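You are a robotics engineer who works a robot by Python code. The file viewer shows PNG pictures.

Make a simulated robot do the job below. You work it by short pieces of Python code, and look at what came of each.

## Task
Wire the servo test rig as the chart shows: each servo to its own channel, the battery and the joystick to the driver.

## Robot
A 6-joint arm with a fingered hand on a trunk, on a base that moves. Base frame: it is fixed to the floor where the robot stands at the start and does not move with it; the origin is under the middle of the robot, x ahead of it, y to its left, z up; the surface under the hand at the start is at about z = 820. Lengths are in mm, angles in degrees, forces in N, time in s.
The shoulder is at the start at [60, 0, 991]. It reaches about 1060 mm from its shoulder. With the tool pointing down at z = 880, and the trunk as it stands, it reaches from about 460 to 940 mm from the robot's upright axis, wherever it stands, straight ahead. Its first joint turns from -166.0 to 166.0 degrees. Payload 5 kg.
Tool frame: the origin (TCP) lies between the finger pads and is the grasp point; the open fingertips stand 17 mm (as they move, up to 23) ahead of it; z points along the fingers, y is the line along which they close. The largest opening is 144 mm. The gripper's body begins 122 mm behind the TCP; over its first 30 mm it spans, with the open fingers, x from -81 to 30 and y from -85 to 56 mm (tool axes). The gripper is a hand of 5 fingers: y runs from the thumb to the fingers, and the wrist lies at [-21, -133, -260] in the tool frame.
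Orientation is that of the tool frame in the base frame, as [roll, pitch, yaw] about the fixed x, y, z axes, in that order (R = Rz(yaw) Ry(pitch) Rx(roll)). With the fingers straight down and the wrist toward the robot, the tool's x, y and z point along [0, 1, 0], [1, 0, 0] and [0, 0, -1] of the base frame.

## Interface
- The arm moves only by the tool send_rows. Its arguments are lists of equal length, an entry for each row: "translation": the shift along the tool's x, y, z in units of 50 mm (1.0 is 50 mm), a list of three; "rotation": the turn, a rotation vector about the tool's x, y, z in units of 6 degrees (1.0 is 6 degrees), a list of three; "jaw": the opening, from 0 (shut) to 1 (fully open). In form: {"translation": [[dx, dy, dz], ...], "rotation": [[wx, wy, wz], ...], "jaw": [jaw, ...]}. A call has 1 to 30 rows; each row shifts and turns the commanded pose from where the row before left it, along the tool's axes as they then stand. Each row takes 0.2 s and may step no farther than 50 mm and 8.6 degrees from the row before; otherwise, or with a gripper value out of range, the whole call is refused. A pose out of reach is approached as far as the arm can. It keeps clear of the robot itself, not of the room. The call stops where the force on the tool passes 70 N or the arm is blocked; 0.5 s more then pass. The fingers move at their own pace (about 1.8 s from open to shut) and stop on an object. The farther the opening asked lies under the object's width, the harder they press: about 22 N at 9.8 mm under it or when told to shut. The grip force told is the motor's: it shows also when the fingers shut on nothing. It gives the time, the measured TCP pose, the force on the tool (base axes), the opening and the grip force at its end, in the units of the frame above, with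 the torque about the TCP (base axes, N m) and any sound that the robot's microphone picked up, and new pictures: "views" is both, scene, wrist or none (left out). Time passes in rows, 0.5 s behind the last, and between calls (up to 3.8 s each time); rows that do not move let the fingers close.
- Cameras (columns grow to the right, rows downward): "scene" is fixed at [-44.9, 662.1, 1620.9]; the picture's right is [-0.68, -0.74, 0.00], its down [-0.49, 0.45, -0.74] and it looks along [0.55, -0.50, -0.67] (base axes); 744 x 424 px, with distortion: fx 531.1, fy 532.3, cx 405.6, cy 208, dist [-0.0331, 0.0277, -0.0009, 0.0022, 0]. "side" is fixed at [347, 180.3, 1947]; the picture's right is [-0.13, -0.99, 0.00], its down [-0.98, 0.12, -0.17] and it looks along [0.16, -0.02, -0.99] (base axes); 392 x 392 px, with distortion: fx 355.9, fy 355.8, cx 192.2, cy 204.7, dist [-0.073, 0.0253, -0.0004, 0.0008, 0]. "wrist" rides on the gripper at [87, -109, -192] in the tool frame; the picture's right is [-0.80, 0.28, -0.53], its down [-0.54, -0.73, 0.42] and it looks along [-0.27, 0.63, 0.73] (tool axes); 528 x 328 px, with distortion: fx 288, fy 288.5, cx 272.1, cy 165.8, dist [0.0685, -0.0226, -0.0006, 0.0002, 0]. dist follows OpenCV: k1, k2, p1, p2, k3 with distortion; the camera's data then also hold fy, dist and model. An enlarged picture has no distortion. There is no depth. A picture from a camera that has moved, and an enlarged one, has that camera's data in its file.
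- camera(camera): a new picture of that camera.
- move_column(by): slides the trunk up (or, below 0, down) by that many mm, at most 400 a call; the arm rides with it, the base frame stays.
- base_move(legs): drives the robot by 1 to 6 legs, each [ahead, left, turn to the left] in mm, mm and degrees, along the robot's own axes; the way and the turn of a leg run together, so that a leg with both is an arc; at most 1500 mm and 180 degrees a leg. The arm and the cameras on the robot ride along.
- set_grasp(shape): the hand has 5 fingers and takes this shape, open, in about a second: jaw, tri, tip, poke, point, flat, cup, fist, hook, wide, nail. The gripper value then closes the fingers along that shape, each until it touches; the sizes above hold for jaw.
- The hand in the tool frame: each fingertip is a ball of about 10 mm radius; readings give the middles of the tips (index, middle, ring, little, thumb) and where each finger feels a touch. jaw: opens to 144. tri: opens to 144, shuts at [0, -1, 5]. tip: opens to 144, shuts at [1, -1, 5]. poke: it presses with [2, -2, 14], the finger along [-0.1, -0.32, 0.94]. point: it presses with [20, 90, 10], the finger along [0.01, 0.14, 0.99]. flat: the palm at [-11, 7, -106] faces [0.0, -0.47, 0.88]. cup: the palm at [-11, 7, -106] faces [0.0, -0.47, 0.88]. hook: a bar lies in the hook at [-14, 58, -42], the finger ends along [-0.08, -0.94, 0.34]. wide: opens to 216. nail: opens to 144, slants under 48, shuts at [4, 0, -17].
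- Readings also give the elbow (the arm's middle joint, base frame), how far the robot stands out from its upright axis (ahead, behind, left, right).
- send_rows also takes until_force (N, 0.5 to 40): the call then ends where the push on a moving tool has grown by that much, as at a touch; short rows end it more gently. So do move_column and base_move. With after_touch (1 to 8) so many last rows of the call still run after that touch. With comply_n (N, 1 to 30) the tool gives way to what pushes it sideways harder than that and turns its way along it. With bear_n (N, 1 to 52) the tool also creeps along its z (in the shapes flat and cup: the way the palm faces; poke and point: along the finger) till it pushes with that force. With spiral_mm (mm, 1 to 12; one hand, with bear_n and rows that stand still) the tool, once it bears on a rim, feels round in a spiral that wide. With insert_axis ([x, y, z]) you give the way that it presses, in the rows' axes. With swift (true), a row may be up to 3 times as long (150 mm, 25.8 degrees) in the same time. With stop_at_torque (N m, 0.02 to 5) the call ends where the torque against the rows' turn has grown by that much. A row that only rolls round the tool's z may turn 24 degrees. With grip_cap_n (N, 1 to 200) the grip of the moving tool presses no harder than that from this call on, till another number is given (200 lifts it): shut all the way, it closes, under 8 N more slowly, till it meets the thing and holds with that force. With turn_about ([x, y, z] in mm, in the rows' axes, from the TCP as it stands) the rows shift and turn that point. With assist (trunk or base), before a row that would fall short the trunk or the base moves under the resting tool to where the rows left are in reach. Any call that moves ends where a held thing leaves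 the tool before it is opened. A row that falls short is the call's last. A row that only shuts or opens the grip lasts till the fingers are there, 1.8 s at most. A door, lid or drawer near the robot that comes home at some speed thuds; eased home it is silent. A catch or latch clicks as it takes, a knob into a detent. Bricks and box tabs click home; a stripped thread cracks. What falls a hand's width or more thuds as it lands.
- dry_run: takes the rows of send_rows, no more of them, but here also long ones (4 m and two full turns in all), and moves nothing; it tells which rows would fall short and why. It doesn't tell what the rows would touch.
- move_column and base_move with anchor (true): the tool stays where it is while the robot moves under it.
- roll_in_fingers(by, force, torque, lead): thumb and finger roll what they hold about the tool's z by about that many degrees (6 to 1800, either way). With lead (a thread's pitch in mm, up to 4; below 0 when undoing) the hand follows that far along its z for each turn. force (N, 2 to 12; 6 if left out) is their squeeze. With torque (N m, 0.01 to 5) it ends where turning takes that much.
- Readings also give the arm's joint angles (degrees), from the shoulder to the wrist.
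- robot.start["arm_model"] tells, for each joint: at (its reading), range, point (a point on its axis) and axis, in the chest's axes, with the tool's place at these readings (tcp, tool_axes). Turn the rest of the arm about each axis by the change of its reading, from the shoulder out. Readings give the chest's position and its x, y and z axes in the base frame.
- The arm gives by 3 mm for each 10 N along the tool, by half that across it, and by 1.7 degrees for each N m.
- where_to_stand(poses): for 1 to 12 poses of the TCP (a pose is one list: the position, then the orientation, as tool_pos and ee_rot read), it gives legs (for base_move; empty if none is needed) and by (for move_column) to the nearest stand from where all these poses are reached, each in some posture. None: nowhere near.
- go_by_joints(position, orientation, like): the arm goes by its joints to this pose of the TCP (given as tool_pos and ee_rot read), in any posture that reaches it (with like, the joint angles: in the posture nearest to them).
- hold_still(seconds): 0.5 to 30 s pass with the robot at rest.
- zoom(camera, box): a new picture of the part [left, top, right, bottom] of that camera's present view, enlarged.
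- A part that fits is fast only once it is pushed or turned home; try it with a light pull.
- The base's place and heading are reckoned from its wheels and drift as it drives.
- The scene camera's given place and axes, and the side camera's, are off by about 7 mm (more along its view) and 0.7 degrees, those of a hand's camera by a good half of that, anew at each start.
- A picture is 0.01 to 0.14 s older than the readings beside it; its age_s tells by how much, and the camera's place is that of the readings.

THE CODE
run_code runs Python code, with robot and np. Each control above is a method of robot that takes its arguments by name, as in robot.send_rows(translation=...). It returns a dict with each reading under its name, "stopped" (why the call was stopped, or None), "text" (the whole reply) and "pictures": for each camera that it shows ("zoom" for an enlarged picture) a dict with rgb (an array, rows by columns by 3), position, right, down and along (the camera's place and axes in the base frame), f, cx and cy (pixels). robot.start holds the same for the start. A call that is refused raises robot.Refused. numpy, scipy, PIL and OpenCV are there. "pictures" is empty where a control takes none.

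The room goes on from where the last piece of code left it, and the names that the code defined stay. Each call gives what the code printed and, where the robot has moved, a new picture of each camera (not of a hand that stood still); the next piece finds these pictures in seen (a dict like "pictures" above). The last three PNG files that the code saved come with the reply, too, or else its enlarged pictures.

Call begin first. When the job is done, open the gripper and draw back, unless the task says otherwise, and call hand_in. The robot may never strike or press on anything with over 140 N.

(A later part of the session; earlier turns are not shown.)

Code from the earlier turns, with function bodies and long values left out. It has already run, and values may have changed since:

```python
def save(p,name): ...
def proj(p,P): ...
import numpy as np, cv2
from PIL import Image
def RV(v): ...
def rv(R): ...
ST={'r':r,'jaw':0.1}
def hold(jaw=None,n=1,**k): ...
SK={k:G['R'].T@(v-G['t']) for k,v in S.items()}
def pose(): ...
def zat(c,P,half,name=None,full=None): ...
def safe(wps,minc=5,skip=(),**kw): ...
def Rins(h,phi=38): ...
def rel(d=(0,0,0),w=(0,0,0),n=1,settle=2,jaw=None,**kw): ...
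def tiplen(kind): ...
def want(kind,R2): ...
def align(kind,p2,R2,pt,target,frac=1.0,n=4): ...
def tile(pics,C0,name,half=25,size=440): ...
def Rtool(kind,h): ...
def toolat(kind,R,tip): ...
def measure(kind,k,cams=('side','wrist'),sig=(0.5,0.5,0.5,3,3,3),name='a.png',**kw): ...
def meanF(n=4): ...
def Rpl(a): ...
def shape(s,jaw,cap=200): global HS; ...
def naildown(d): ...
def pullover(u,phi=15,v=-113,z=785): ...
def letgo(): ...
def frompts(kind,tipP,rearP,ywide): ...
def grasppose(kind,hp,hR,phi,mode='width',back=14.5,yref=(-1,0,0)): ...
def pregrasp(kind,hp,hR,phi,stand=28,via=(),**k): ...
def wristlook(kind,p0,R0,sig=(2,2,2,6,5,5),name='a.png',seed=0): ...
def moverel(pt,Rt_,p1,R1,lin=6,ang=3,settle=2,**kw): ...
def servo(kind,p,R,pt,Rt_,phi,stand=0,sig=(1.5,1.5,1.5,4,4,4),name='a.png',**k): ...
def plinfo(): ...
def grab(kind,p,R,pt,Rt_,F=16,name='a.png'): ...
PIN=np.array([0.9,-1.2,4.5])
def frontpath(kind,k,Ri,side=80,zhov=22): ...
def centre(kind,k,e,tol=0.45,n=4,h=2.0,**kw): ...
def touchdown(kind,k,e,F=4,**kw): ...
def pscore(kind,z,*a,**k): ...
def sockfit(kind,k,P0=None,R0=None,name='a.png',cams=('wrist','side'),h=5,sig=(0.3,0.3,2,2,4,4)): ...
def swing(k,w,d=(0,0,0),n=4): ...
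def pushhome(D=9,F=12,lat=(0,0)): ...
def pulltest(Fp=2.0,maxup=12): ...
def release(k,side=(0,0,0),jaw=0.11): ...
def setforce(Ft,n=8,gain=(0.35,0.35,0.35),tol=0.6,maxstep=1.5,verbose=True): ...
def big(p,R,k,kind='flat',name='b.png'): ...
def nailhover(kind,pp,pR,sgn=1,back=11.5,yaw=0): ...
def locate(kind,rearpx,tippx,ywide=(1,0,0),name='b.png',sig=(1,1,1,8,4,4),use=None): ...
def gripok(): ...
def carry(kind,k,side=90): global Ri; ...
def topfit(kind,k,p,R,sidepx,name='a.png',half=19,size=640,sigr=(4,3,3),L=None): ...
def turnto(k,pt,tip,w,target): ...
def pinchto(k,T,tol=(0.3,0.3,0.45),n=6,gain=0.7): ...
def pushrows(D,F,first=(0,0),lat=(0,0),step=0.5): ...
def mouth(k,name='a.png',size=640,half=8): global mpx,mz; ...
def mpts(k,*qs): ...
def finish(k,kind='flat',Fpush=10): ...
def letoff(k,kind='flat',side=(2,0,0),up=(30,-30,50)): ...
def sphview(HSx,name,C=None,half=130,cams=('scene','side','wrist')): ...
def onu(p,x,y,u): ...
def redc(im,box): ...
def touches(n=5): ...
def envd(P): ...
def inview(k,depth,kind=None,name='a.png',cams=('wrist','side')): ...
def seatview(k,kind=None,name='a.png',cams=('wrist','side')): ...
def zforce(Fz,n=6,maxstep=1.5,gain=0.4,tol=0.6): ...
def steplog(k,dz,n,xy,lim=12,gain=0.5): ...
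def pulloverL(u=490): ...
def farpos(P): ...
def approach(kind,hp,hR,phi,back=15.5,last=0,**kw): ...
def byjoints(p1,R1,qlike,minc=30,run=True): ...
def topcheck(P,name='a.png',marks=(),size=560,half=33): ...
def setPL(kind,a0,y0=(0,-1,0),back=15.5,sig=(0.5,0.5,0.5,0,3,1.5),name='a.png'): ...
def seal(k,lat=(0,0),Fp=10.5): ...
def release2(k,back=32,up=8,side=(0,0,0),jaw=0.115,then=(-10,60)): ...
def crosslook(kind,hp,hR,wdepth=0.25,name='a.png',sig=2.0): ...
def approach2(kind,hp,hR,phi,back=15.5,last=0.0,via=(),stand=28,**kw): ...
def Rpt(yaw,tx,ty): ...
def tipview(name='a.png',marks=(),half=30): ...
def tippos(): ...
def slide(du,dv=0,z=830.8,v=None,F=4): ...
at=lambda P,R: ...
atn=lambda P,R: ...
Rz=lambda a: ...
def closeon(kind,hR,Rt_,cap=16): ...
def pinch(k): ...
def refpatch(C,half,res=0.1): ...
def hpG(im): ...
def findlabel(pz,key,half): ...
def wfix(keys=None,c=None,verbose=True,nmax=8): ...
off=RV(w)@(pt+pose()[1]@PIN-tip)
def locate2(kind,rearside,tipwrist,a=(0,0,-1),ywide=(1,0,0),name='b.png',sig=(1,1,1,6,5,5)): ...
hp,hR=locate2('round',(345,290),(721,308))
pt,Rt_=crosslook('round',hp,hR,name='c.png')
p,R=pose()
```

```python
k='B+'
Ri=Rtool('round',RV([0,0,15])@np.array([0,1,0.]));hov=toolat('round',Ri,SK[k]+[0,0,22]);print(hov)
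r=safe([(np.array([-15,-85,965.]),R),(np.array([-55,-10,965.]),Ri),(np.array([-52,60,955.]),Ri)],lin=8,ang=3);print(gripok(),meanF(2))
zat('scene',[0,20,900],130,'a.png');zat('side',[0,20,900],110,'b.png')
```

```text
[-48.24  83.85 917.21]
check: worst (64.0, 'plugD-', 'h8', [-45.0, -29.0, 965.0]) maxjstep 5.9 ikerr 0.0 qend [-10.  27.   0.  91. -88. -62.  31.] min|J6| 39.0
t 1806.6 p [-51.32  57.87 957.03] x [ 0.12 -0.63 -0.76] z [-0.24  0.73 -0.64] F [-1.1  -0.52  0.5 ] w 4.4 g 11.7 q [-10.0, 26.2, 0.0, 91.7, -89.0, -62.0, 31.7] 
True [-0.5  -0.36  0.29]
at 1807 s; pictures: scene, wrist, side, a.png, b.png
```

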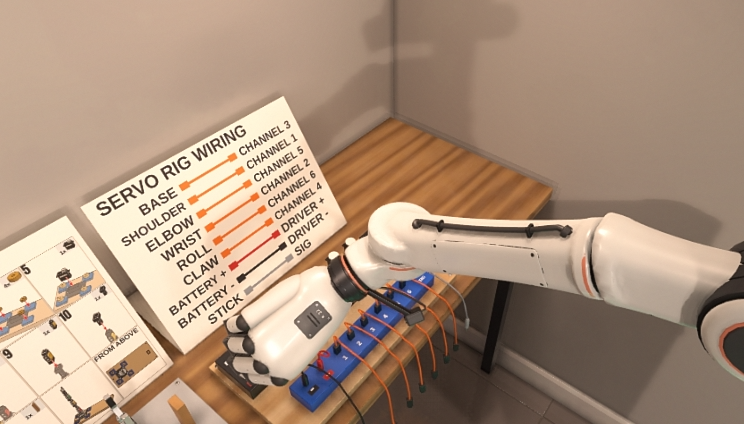

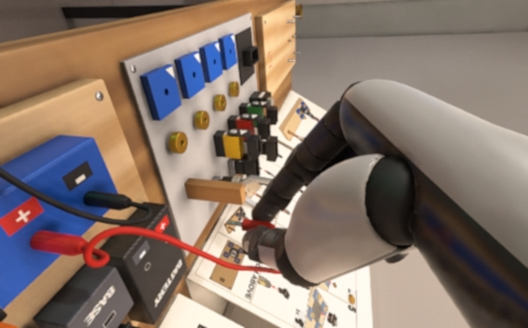

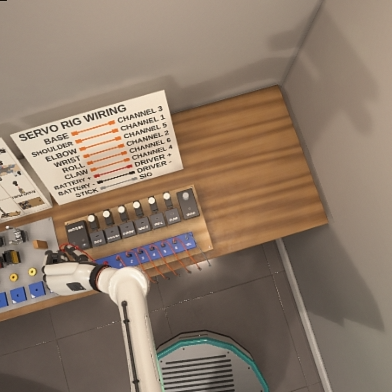

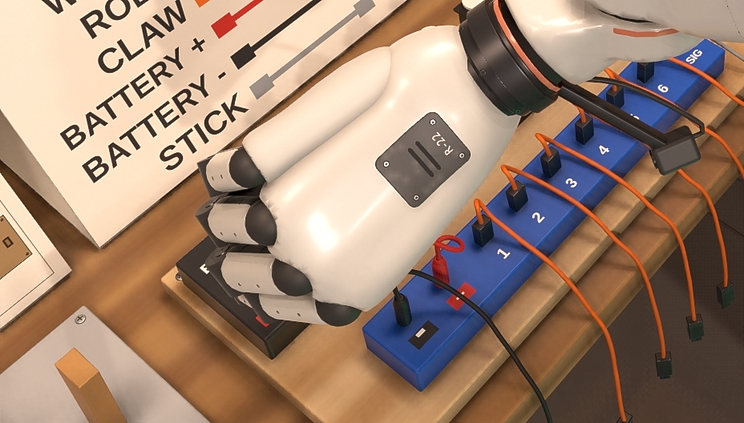

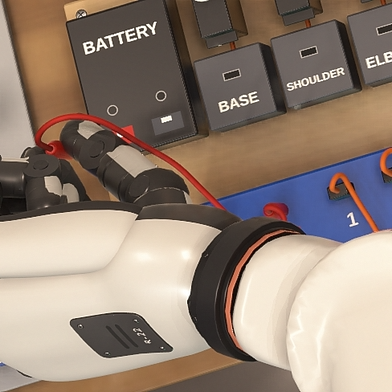

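```python
r=safe([(hov+[0,-5,10],Ri),(hov,Ri)],lin=8);print(meanF(2));touches(2)
p2,R2,pt,e=measure('round',k,cams=('wrist',),sig=(0.4,0.4,0.4,2,3,3))
align('round',p2,R2,pt,SK[k]+[0,0,4])
p2,R2,pt,e=measure('round',k,cams=('wrist',),sig=(0.3,0.3,0.3,2,2,2))
big(p2,R2,k,kind='round')
```

```text
check: worst (37.7, 'kit', 'h2', [-48.0, 84.0, 917.0]) maxjstep 2.6 ikerr 0.0 qend [ -9.  33.   0.  88. -87. -62.  28.] min|J6| 62.0
t 1809.0 p [-49.34  84.92 918.13] x [ 0.11 -0.63 -0.76] z [-0.24  0.73 -0.64] F [-0.38  0.17 -0.1 ] w 4.4 g 12.4 q [-9.5, 32.9, 0.0, 87.4, -87.0, -61.9, 28.3] 
[-0.41 -0.49  0.11]
touch idx [1.85 2.75 6.45] thumb [ 0.8  -6.05  4.4 ] centres [ 2.2 10.   6.5] [ -0.6 -15.7   4.7] mid [ 1.33 -1.65  5.42]
wfix ['LD+', 'LD-', 'LBASE', 'BASE', 'LB-', 'B-', 'LB+', 'B+'] of 9 [ 0.11 -2.04 -0.07 -0.04 -0.05  0.08]
true [-50.06  85.34 917.02] minus reading [-0.68  0.61 -1.1 ] [-0.18 -0.18 -0.04]
plug [-50.09  88.62 897.81] d [-0.19 -0.09 -0.43] hand off [-0.01  0.05  0.02] score 0.44 axis [-0.02 -0.01 -1.  ] wide [ 0.97  0.26 -0.02]
in tool [12.61 -2.14 14.72] axis [ 0.77 -0.05  0.64] phi 39.8 wide [-0.04 -1.   -0.03] w 4.4 g 12.1
== tip [-2.16  1.26 21.39] skew [ 0.62 -0.96  0.  ]
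align d [  1.6   -1.62 -17.43] w [ 0.62 -0.96  0.  ]
wfix ['L1', 'LD+', 'LD-', 'LBASE', 'BASE', 'LB-', 'B-', 'LB+', 'B+'] of 10 [-0.05 -0.76  0.08 -0.15 -0.03 -0.01]
true [-49.46  83.11 897.73] minus reading [-0.36  0.96 -1.5 ] [-0.15 -0.24  0.05]
plug [-49.09  86.39 878.41] d [ 0.09 -0.12 -0.12] hand off [ 0.02 -0.02 -0.04] score 0.44 axis [ 0.02 -0.   -1.  ] wide [0.97 0.26 0.02]
in tool [12.74 -2.19 14.69] axis [ 0.77 -0.07  0.64] phi 39.6 wide [-0.05 -1.   -0.05] w 4.4 g 12.3
== tip [-0.62 -0.82  1.99] skew [0.   1.22 0.  ]
at 1811 s; pictures: scene, wrist, side, a.png, b.png
```

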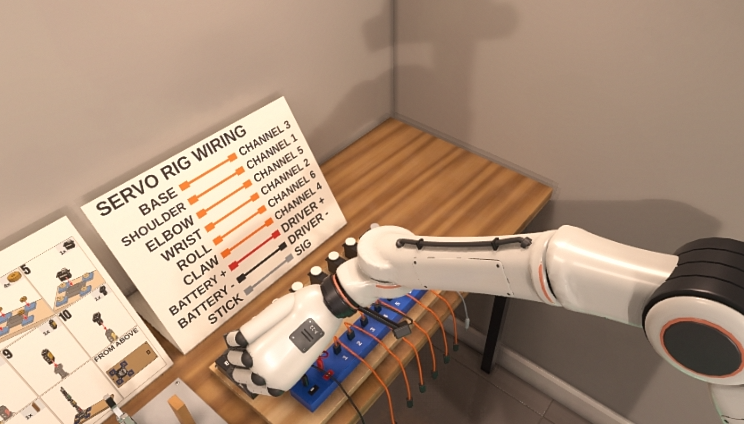

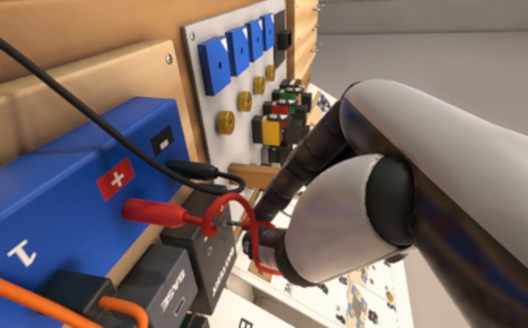

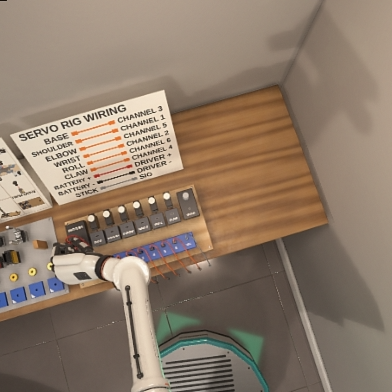

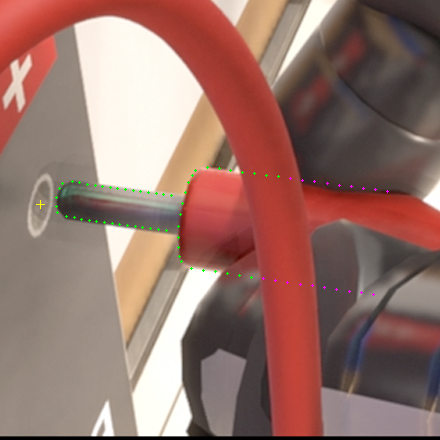

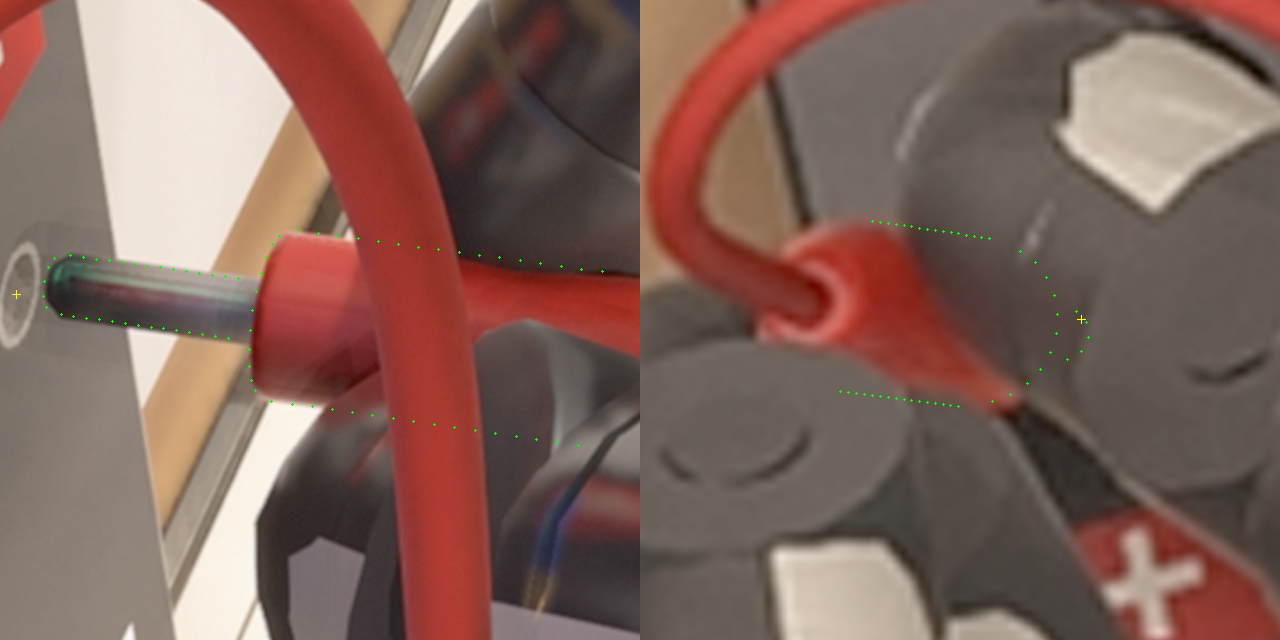

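```python
def finealign(kind,k,p2,R2,px,yaw=None,h=1.0):
    global off
    p2,R2,pt,e=topfit(kind,k,p2,R2,px,L=26.5 if kind=='round' else 20) if px is not None else measure(kind,k,cams=('wrist',),sig=(0.3,0.3,0.3,2,2,2))
    w=rv(want(kind,R2))
    if yaw is not None: w[2]=yaw
    tip=p2+tiplen(kind)*R2[:,0]
    off=RV(w)@(pt+pose()[1]@PIN-tip);print('off',off,'w',w)
    turnto(k,pt,tip,w,[0,0,h+1.0])
    pinchto(k,off+[0,0,h]);inview(k,-h,name='b.png');mouth(k,'c.png')
finealign('round',k,p2,R2,(803,293))
```

```text
top [-1.92 -0.31 42.34] [0.04, 0.04] shift [-0.43  0.52 -0.14]
plug [-49.42  86.81 878.3 ] d [-0.04  0.08  0.03] hand off [0. 0. 0.] score 0.46 axis [ 0.03 -0.   -1.  ] wide [0.97 0.26 0.02]
in tool [12.56 -2.   15.15] axis [ 0.77 -0.08  0.63] phi 39.3 wide [-0.06 -1.   -0.05] pinch in plug [-15.78   0.39   0.85]
== tip [-0.89 -0.44  1.88] skew [0.18 1.48 0.  ]
off [ 0.59 -0.71 29.79] w [0.18 1.48 0.  ]
pinchto [[1.31, -0.29, 32.76], [0.75, -0.79, 31.65], [-0.19, -1.06, 31.3], [1.29, -0.86, 30.22], [0.58, -0.51, 31.25], [0.6, -0.54, 31.19]]
pinch rel socket [ 0.6  -0.54 31.19] n 7
at 1816 s; pictures: scene, wrist, side, a.png, b.png, c.png
```

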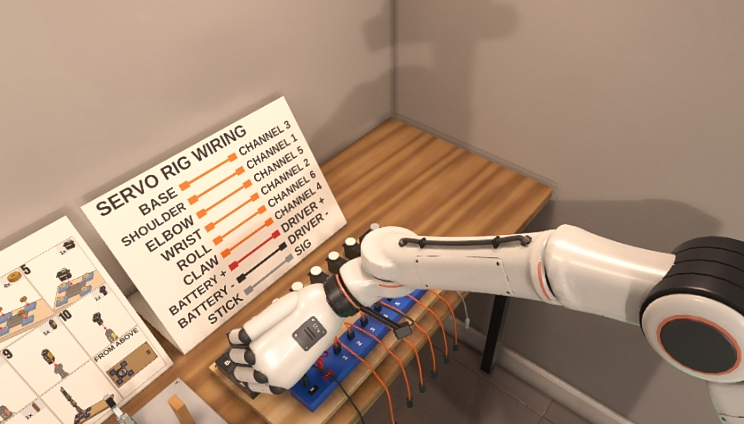

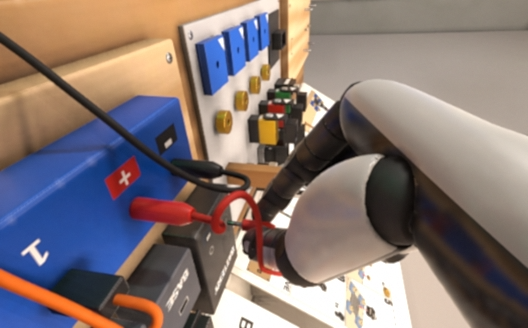

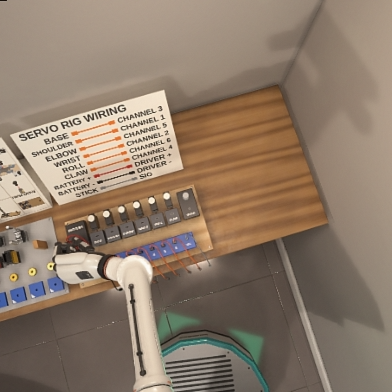

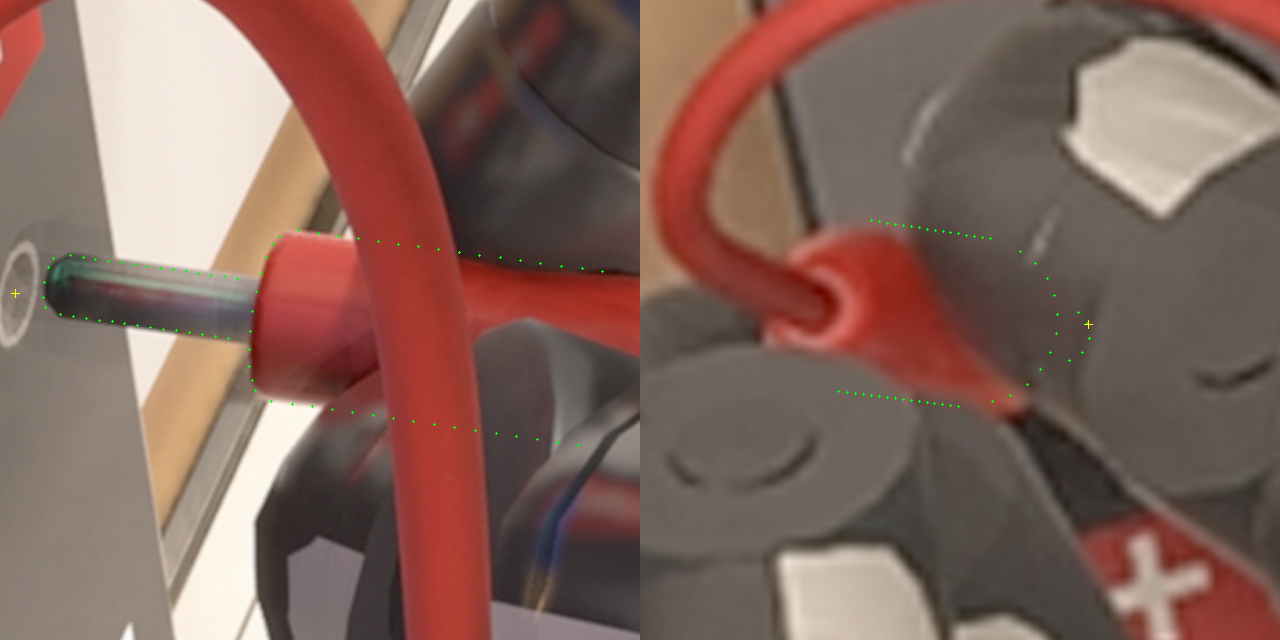

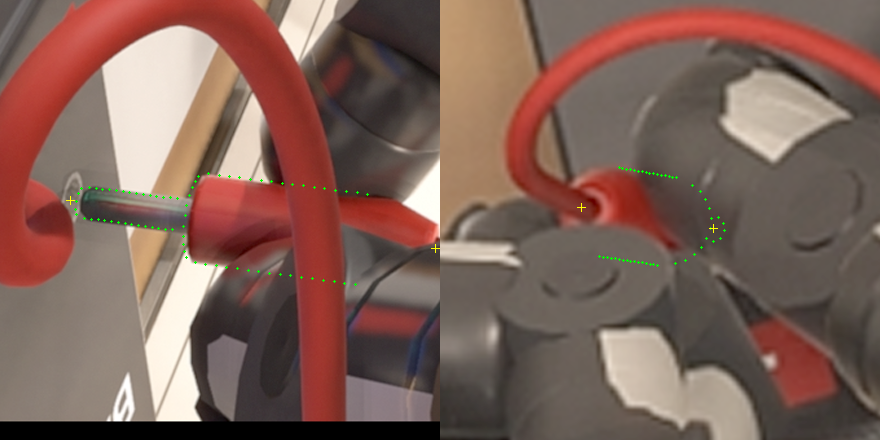

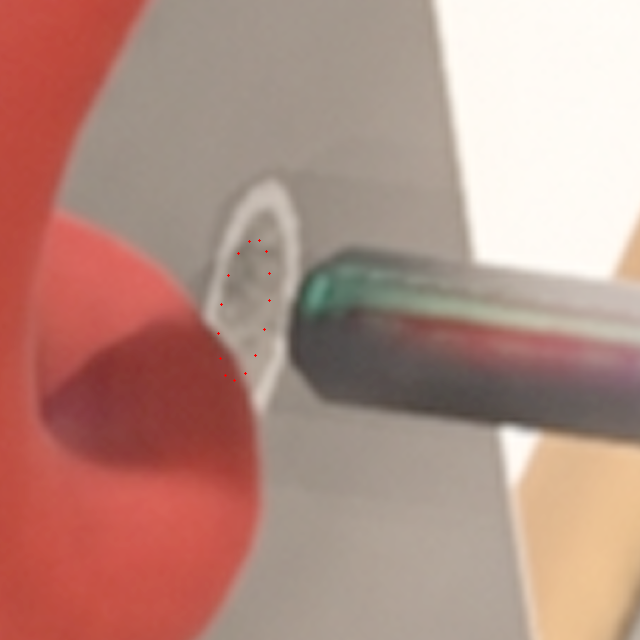

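```python
h,F=pushrows(8,4,first=(0,0));mouth(k,'c.png');print(ST['r']['touch'])
inview(k,6,name='b.png')
```

```text
push  [] [-0.34  0.38  2.74]
[[0.8, 3.2, 5.8], None, None, None, [0.0, -5.7, 4.9]]
pinch rel socket [-1.1  -1.9  24.05] n 8
at 1820 s; pictures: scene, wrist, side, c.png, b.png
```

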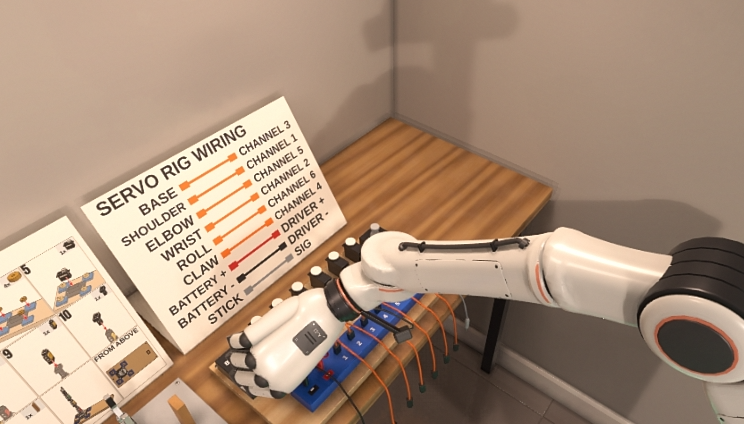

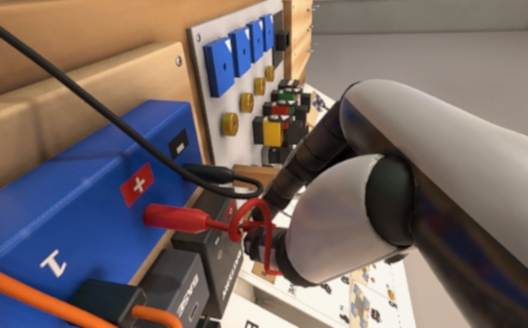

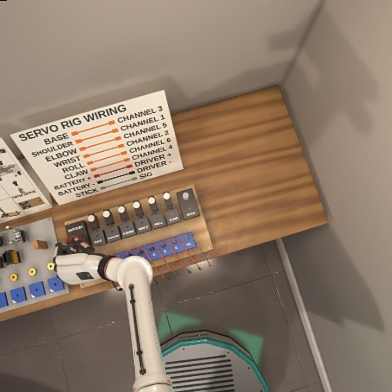

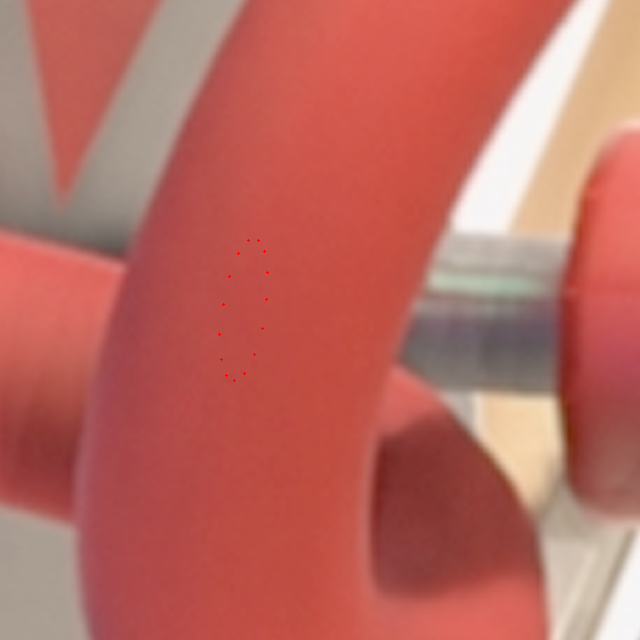

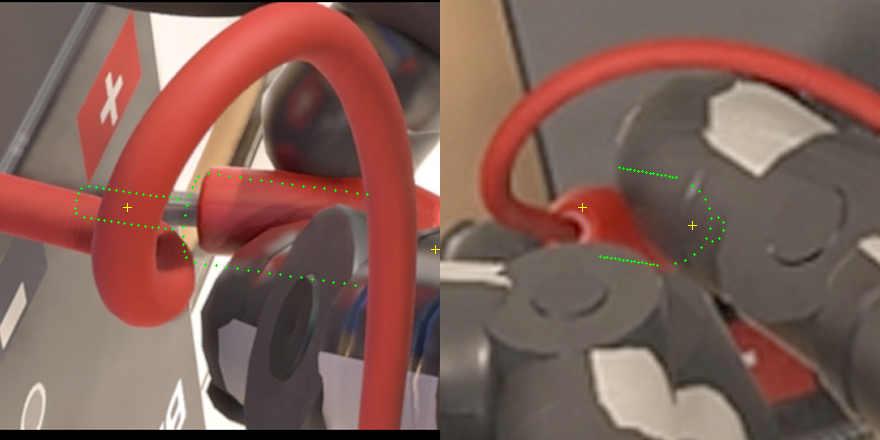

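```python
hold(0.0,n=1,grip_cap_n=14)
rel([1.6,1.3,0],n=2);print(meanF(2),pinch(k))
h,F=pushrows(14,8,first=(0,0));seatview(k,name='b.png');print(ST['r']['touch'],pinch(k))
```

```text
[-1.59 -0.72  3.03] [ 0.28 -0.52 23.25]
push  ['heard: snap'] [-1.15 -0.91  8.02]
[[1.1, 4.2, 6.2], None, None, None, [-1.7, -4.7, 3.3]] [ 0.66 -0.73 12.88]
at 1829 s; pictures: scene, wrist, side, b.png
```

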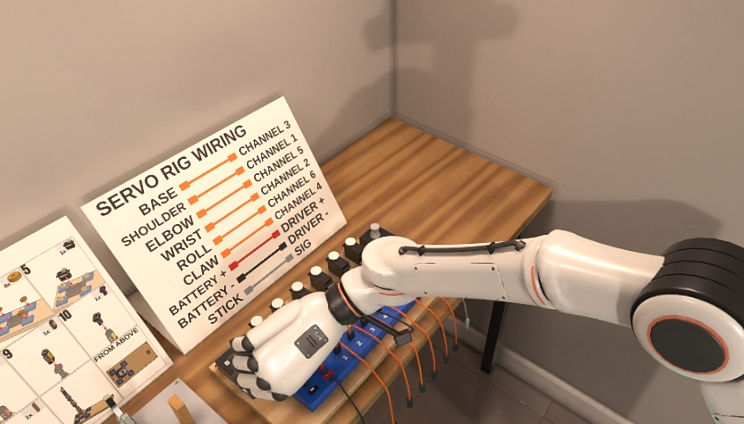

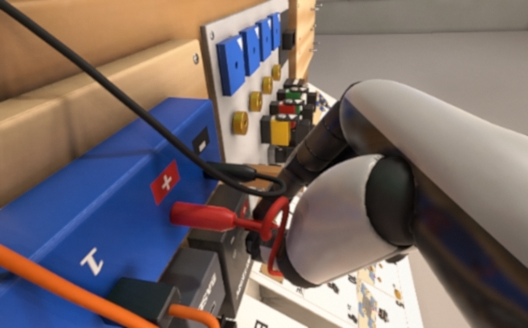

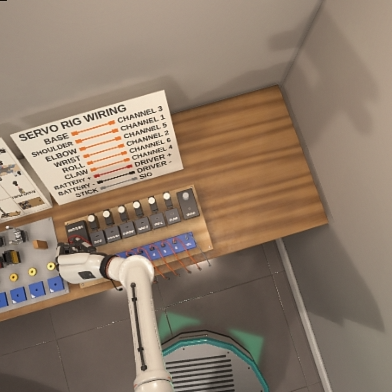

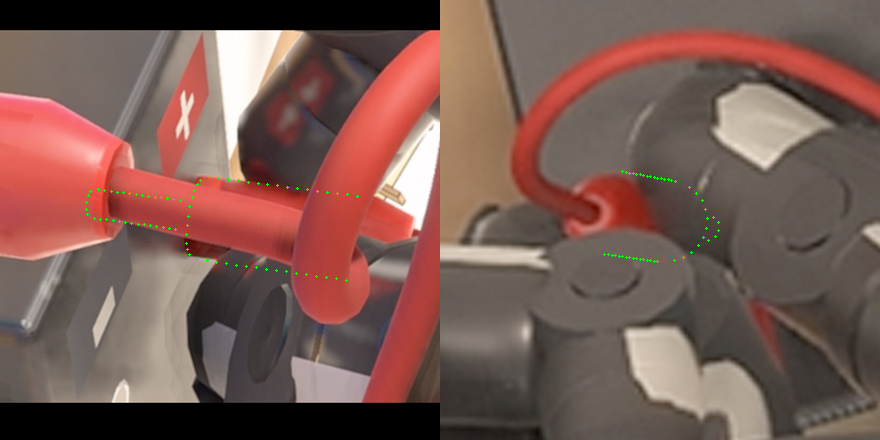

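```python
def sealround(k):
    zforce(0,maxstep=2.0,n=6,tol=1.0);zforce(-3,maxstep=0.7,n=7,tol=0.7);seatview(k,name='a.png');print(ST['r']['touch'])
    zforce(5,maxstep=2.2,n=4,tol=1.5);rel([0,0,1.2],n=1)
sealround(k)
r=release(k,jaw=0.11)
if not r['stopped']:
    p,R=pose();r=safe([(p+[20,-30,60],R),(p+[70,-170,60],R)],lin=15)
seatview(k,cams=('scene','side'),name='b.png');zat('scene',[0,20,900],130,'c.png')
```

```text
zforce 0 [[-1.0, -0.5, 7.5], [-1.2, -1.0, 6.2], [-1.1, -0.8, 4.6], [-0.5, -0.2, 0.5]] []
zforce -3 [[-0.6, -0.8, -0.4], [0.2, -0.9, -2.3]] []
[[1.0, 4.0, 6.1], None, None, None, [0.1, -6.8, 3.8]]
zforce 5 [[-0.3, -0.6, -2.2], [-0.1, -1.1, 3.0], [-0.4, -1.3, 3.8]] []
z 901.9 p [-39.64  65.71] F [-0.38  0.17  0.5 ] w 17.9 g 0.1 touch None | None | []
z 959.4 p [-38.05  51.85] F [-0.03  0.41  0.5 ] w 17.9 g 0.0 touch None | None | []
check: worst (83.1, 'plugB+', 'h8', [-31.0, 42.0, 979.0]) maxjstep 4.6 ikerr 0.0 qend [  2.  -3.   0. 121. -87. -75.  32.] min|J6| 65.0
t 1847.3 p [  33.1  -119.16 1017.83] x [ 0.1  -0.63 -0.77] z [-0.25  0.74 -0.63] F [-0.85  0.35  0.5 ] w 17.9 g 0.1 q [2.5, -2.9, 0.0, 120.9, -86.9, -75.2, 31.2]
at 1847 s; pictures: scene, wrist, side, a.png, b.png, c.png
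```

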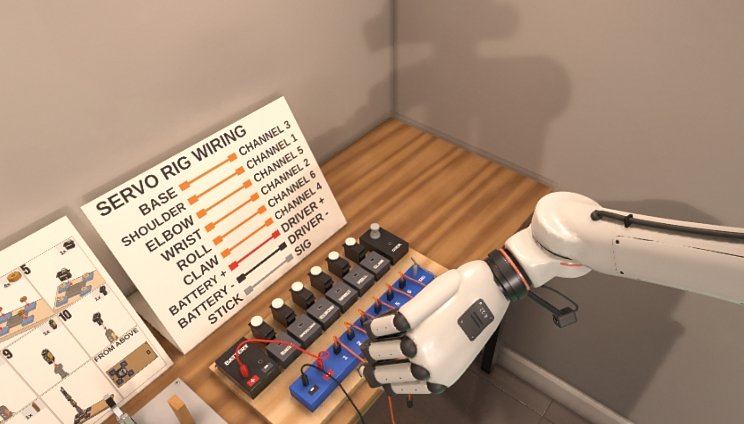

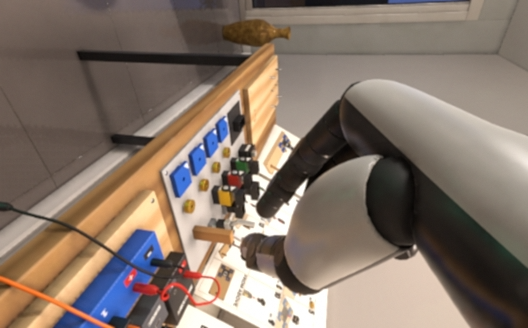

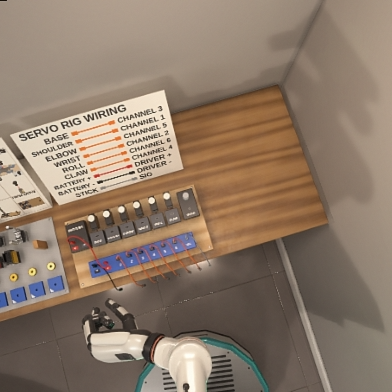

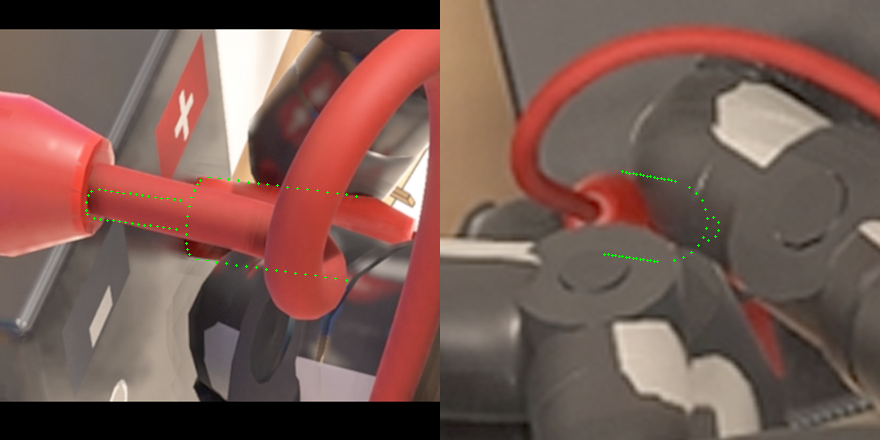

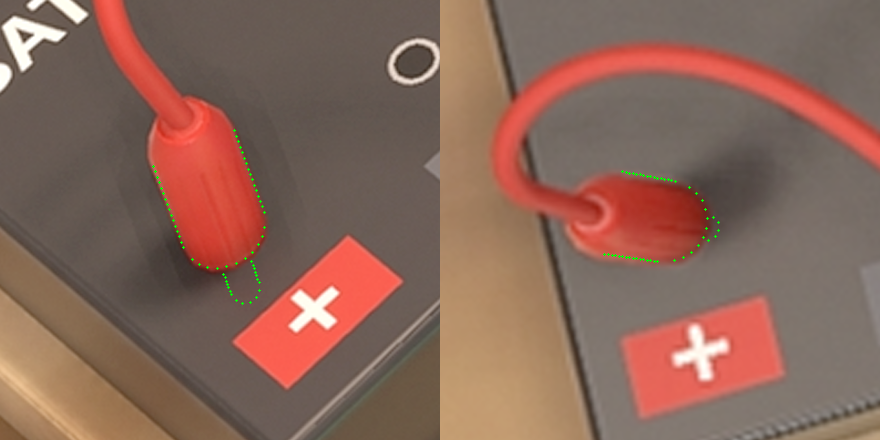

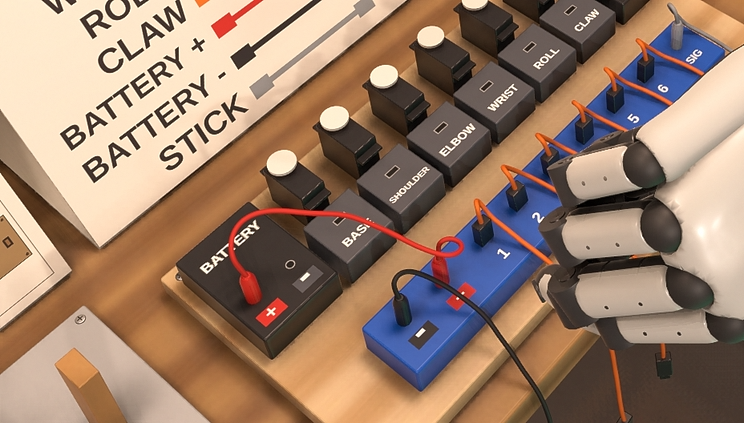

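```python
def cordtrace(color,C,half,zr=(865,1010)):
    zs=zat('side',C,half);zc=zat('scene',C,half)
    def mask(z):
        im=z['rgb'].astype(float);r,g,b=im[...,0],im[...,1],im[...,2]
        m=(r>120)&(g<0.42*r)&(b<0.45*r)&(b>0.6*g) if color=='red' else (r>150)&(g<0.62*r)&(g>0.3*r)&(b<0.3*r)
        return cv2.distanceTransform(m.astype('u1'),cv2.DIST_L2,3)
    ms,mc=mask(zs),mask(zc)
    g=np.mgrid[C[0]-half:C[0]+half:2.,C[1]-half:C[1]+half:2.,zr[0]:zr[1]:2.].reshape(3,-1).T
    def val(z,m):
        q=np.round(proj(z,g)).astype(int);ok=(q[:,0]>=0)&(q[:,0]<m.shape[1])&(q[:,1]>=0)&(q[:,1]<m.shape[0]);o=np.zeros(len(g));o[ok]=m[q[ok,1],q[ok,0]];return o
    P=g[(val(zs,ms)>0)&(val(zc,mc)>0)]
    return P,zs,zc
P,zs,zc=cordtrace('red',np.array([0,50,900.]),80)
import PIL.ImageDraw as ID
def plotcloud(P,name,u0=-80,u1=100,v0=-30,v1=150,sc=3.5):
    W=int((u1-u0)*sc);H=int((v1-v0)*sc);im=np.full((H,2*W,3),255,'u1')
    for p_ in P[np.argsort(P[:,2])]:
        c=cv2.applyColorMap(np.uint8([[np.clip((p_[2]-860)*2,0,255)]]),cv2.COLORMAP_JET)[0,0][::-1].tolist()
        cv2.circle(im,(int((p_[0]-u0)*sc),int((v1-p_[1])*sc)),3,c,-1);cv2.circle(im,(W+int((p_[0]-u0)*sc),H-int((p_[2]-850)*sc)),3,c,-1)
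    for k_,s in SK.items(): cv2.drawMarker(im,(int((s[0]-u0)*sc),int((v1-s[1])*sc)),(0,0,0),cv2.MARKER_SQUARE,12,1) if u0<s[0]<u1 else None
    for z_ in range(860,1010,20): cv2.putText(im,str(z_),(W,H-int((z_-850)*sc)),0,0.4,(0,0,0),1)
    for u_ in range(int(np.ceil(u0/50)*50),int(u1),50):
        for o in (0,W): cv2.putText(im,'|'+str(u_),(o+int((u_-u0)*sc),12),0,0.4,(0,0,0),1)
    for v_ in range(0,int(v1),50): cv2.putText(im,'_'+str(v_),(0,int((v1-v_)*sc)),0,0.4,(0,0,0),1)
    Image.fromarray(im).save(name)
plotcloud(P,'a.png');save(zs,'b.png')
```

```text
at 1847 s; pictures: a.png, b.png
```

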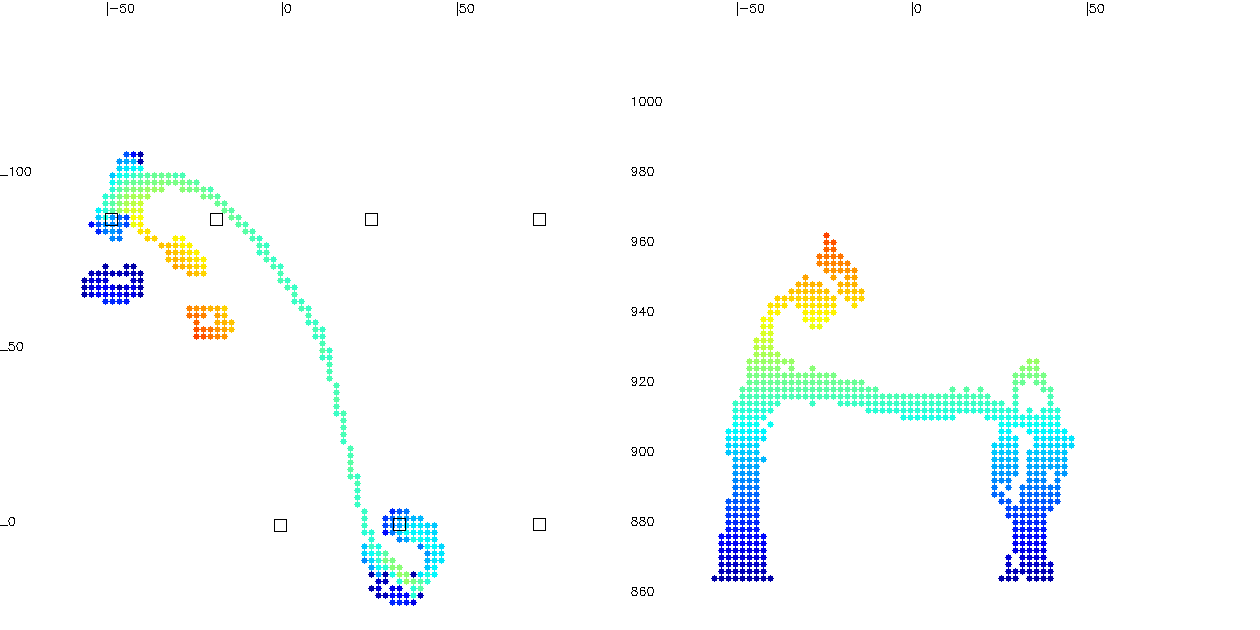

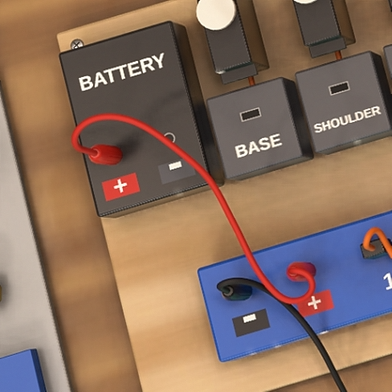

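```python
hold(0.15,n=1,grip_cap_n=200)
R1=Rins([0,1,0],42)
r=safe([(np.array([30,-190,930.]),R1),(np.array([22,-165,775.]),R1)],lin=20)
C=np.array([24,-96,725.]);pics=[zat(c,C,40) for c in('side','wrist')];pxf=tile(pics,C,'a.png',half=40,size=640)
```

```text
check: worst (73.2, 'table', 'h8', [22.0, -165.0, 775.0]) maxjstep 6.7 ikerr 0.0 qend [ -7.  13.   0. 144. -50. -52. -23.] min|J6| 47.0
t 1851.0 p [  24.51 -162.33  777.93] x [ 0.   -0.67 -0.74] z [ 0.    0.74 -0.67] F [ 0.59 -0.1   0.  ] w 22.0 g 0.0 q [-6.4, 12.6, 0.0, 143.9, -50.9, -51.9, -22.8]
at 1851 s; pictures: scene, wrist, side, a.png
```

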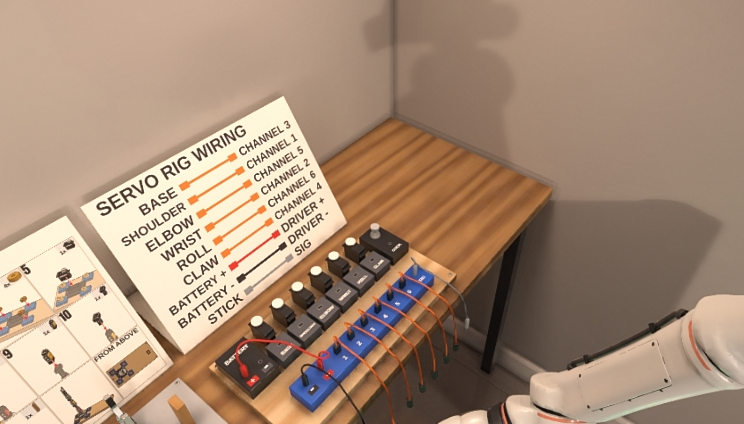

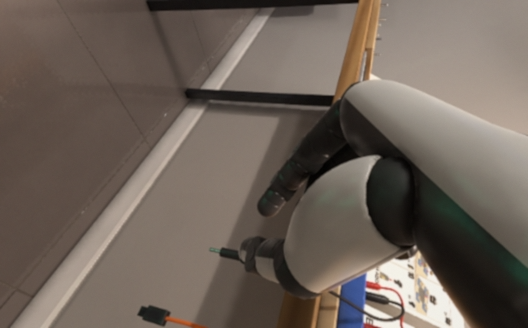

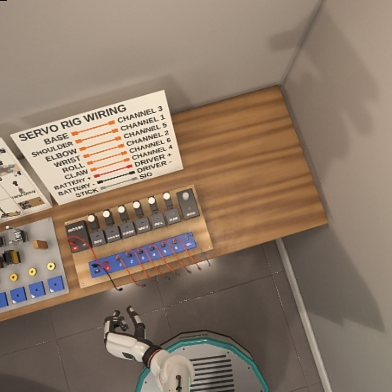

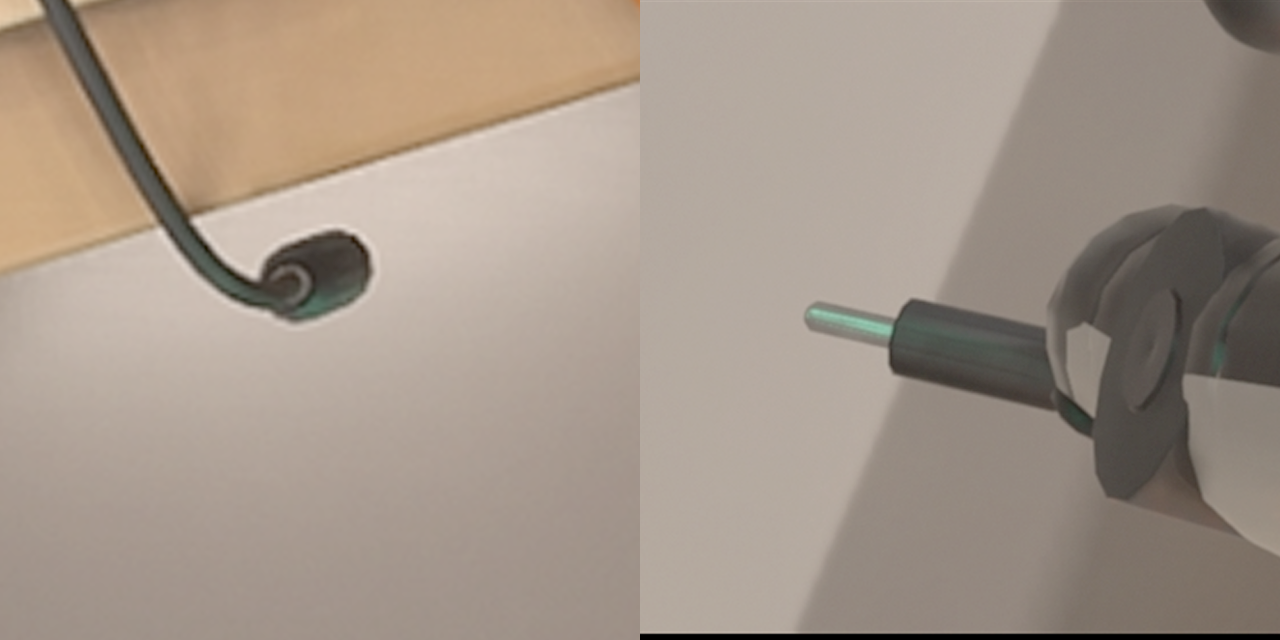

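```python
hp,hR=locate2('round',(287,287),(806,316))
pt,Rt_=approach2('round',hp,hR,40,last=0.3)
```

```text
rear [ 25.34 -90.65 742.87] [0.32, 0.32]
plug [ 25.32 -90.82 715.79] d [-0.02 -0.17 -0.59] hand off [ 0.25 -0.97 -0.14] score 0.6 axis [ 0.01 -0.03 -1.  ] wide [1.   0.   0.01]
grasp clearance [(11.1, 'table', 'h26'), (38.6, 'board', 'h26')]
check: worst (35.9, 'table', 'h21', [24.0, -114.0, 753.0]) maxjstep 4.7 ikerr 0.0 qend [ -7.  21.   0. 136. -49. -51. -25.] min|J6| 51.0
t 1852.5 p [  21.36 -115.43  751.43] x [ 0.01 -0.66 -0.75] z [ 0.01  0.75 -0.66] F [ 0.1  -0.02 -0.3 ] w 22.0 g 0.0 q [-7.8, 21.2, 0.0, 136.0, -48.6, -51.0, -25.4] 
plug [ 23.82 -87.12 714.43] d [-1.5   3.7  -1.35] hand off [0. 0. 0.] score 0.54 axis [ 0.   -0.02 -1.  ] wide [ 1. -0.  0.]
   to go [-2.84 -3.6  16.22]
plug [ 22.96 -85.58 713.94] d [-2.36  5.24 -1.85] hand off [0. 0. 0.] score 0.57 axis [ 0.01 -0.02 -1.  ] wide [1.   0.   0.01]
   to go [ 0.3   0.21 11.08]
plug [ 23.31 -87.01 713.79] d [-2.    3.81 -1.99] hand off [0. 0. 0.] score 0.57 axis [ 0.01 -0.02 -1.  ] wide [1.   0.   0.01]
   to go [ 0.67 -0.23  0.09]
plug [ 23.42 -87.21 713.89] d [-1.89  3.61 -1.89] hand off [0. 0. 0.] score 0.57 axis [ 0.01 -0.02 -1.  ] wide [1.   0.   0.01]
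== residual [ 0.67 -0.26  0.33] [ 0.35 -0.15  0.07]
target in tool (reading) [ 0.69 -0.3   4.72]
at 1855 s; pictures: scene, wrist, side, b.png, c.png, a.png
```

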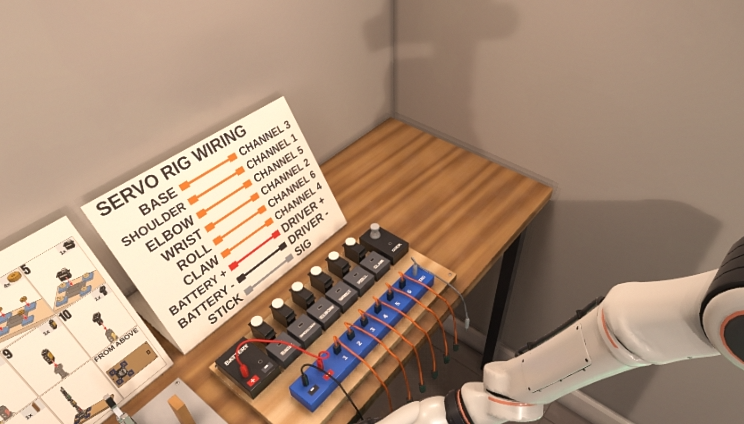

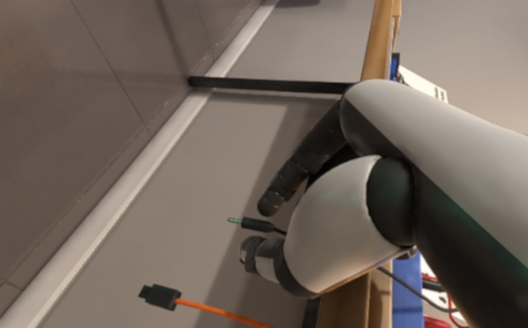

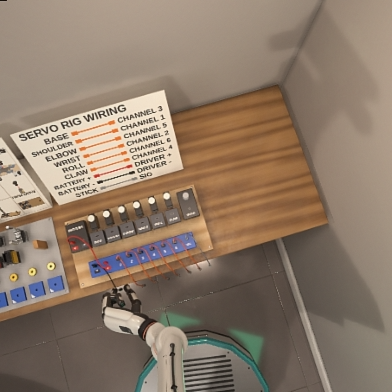

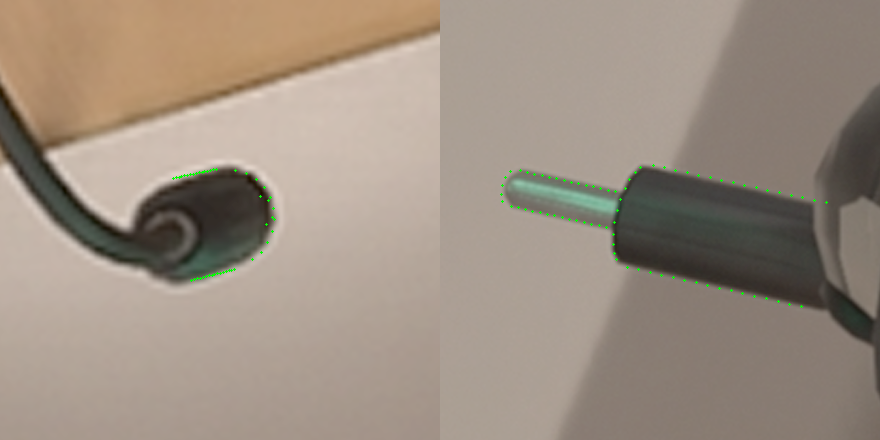

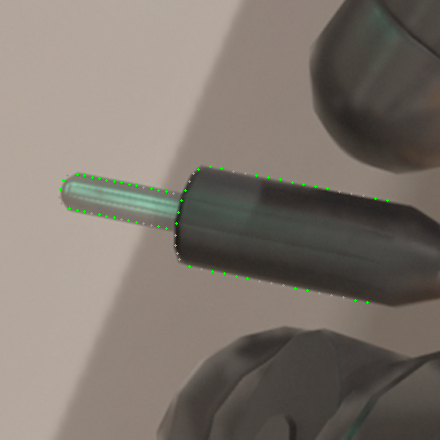

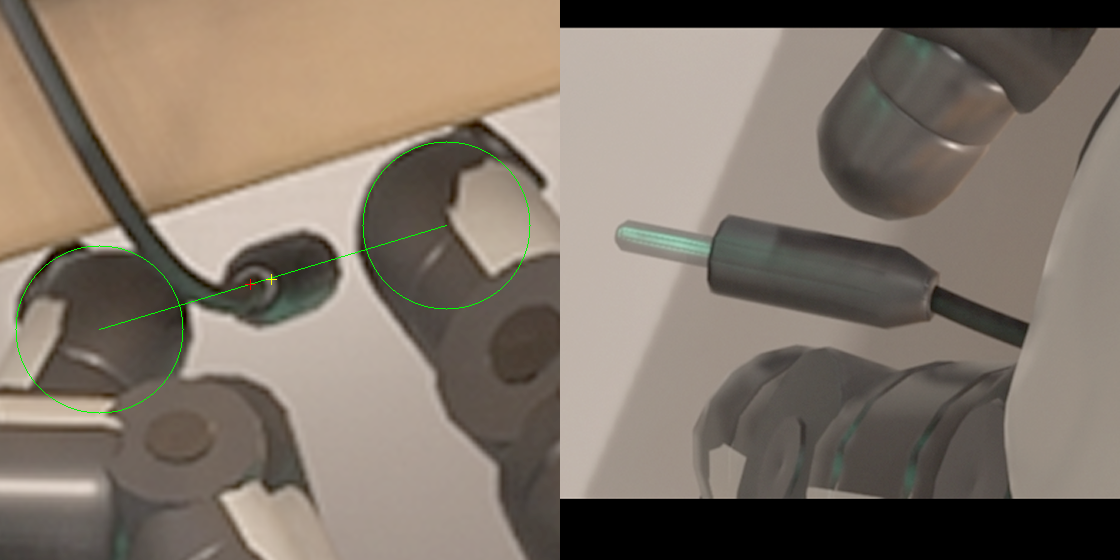

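```python
closeon('round',hR,Rt_,cap=12)
```

```text
z 734.8 p [ 24.76 -93.69] F [0.43 0.13 0.8 ] w 7.6 g 5.1 touch [[1.1, 5.2, 5.4], None, None, None, [1.0, -4.7, 4.9]] | None | ['mean force: [-0.02, 0.13, 0.02]']
z 734.8 p [ 24.76 -93.69] F [-0.78 -0.98  0.3 ] w 4.2 g 11.8 touch [[1.3, 4.7, 5.0], None, None, None, [0.3, -5.1, 5.2]] | None | ['mean force: [0.09, 0.16, 0.48]']
touch idx [1.06 5.04 5.32] thumb [ 1.08 -4.88  5.14] centres [ 2.  11.5  5.7] [  0.  -12.6   4.2] mid [1.07 0.08 5.23]
plug [ 25.74 -88.14 715.02] d [ 0.49  0.88 -0.84] hand off [0. 0. 0.] score 0.53 axis [ 0.08  0.01 -1.  ] wide [1.   0.01 0.08]
in tool [13.05 -1.52 15.27] axis [ 0.74 -0.07  0.67] phi 42.5 wide [-0.05 -1.   -0.04] pinch in plug [-16.22   0.81  -0.25]
at 1859 s; pictures: scene, wrist, side, a.png
```

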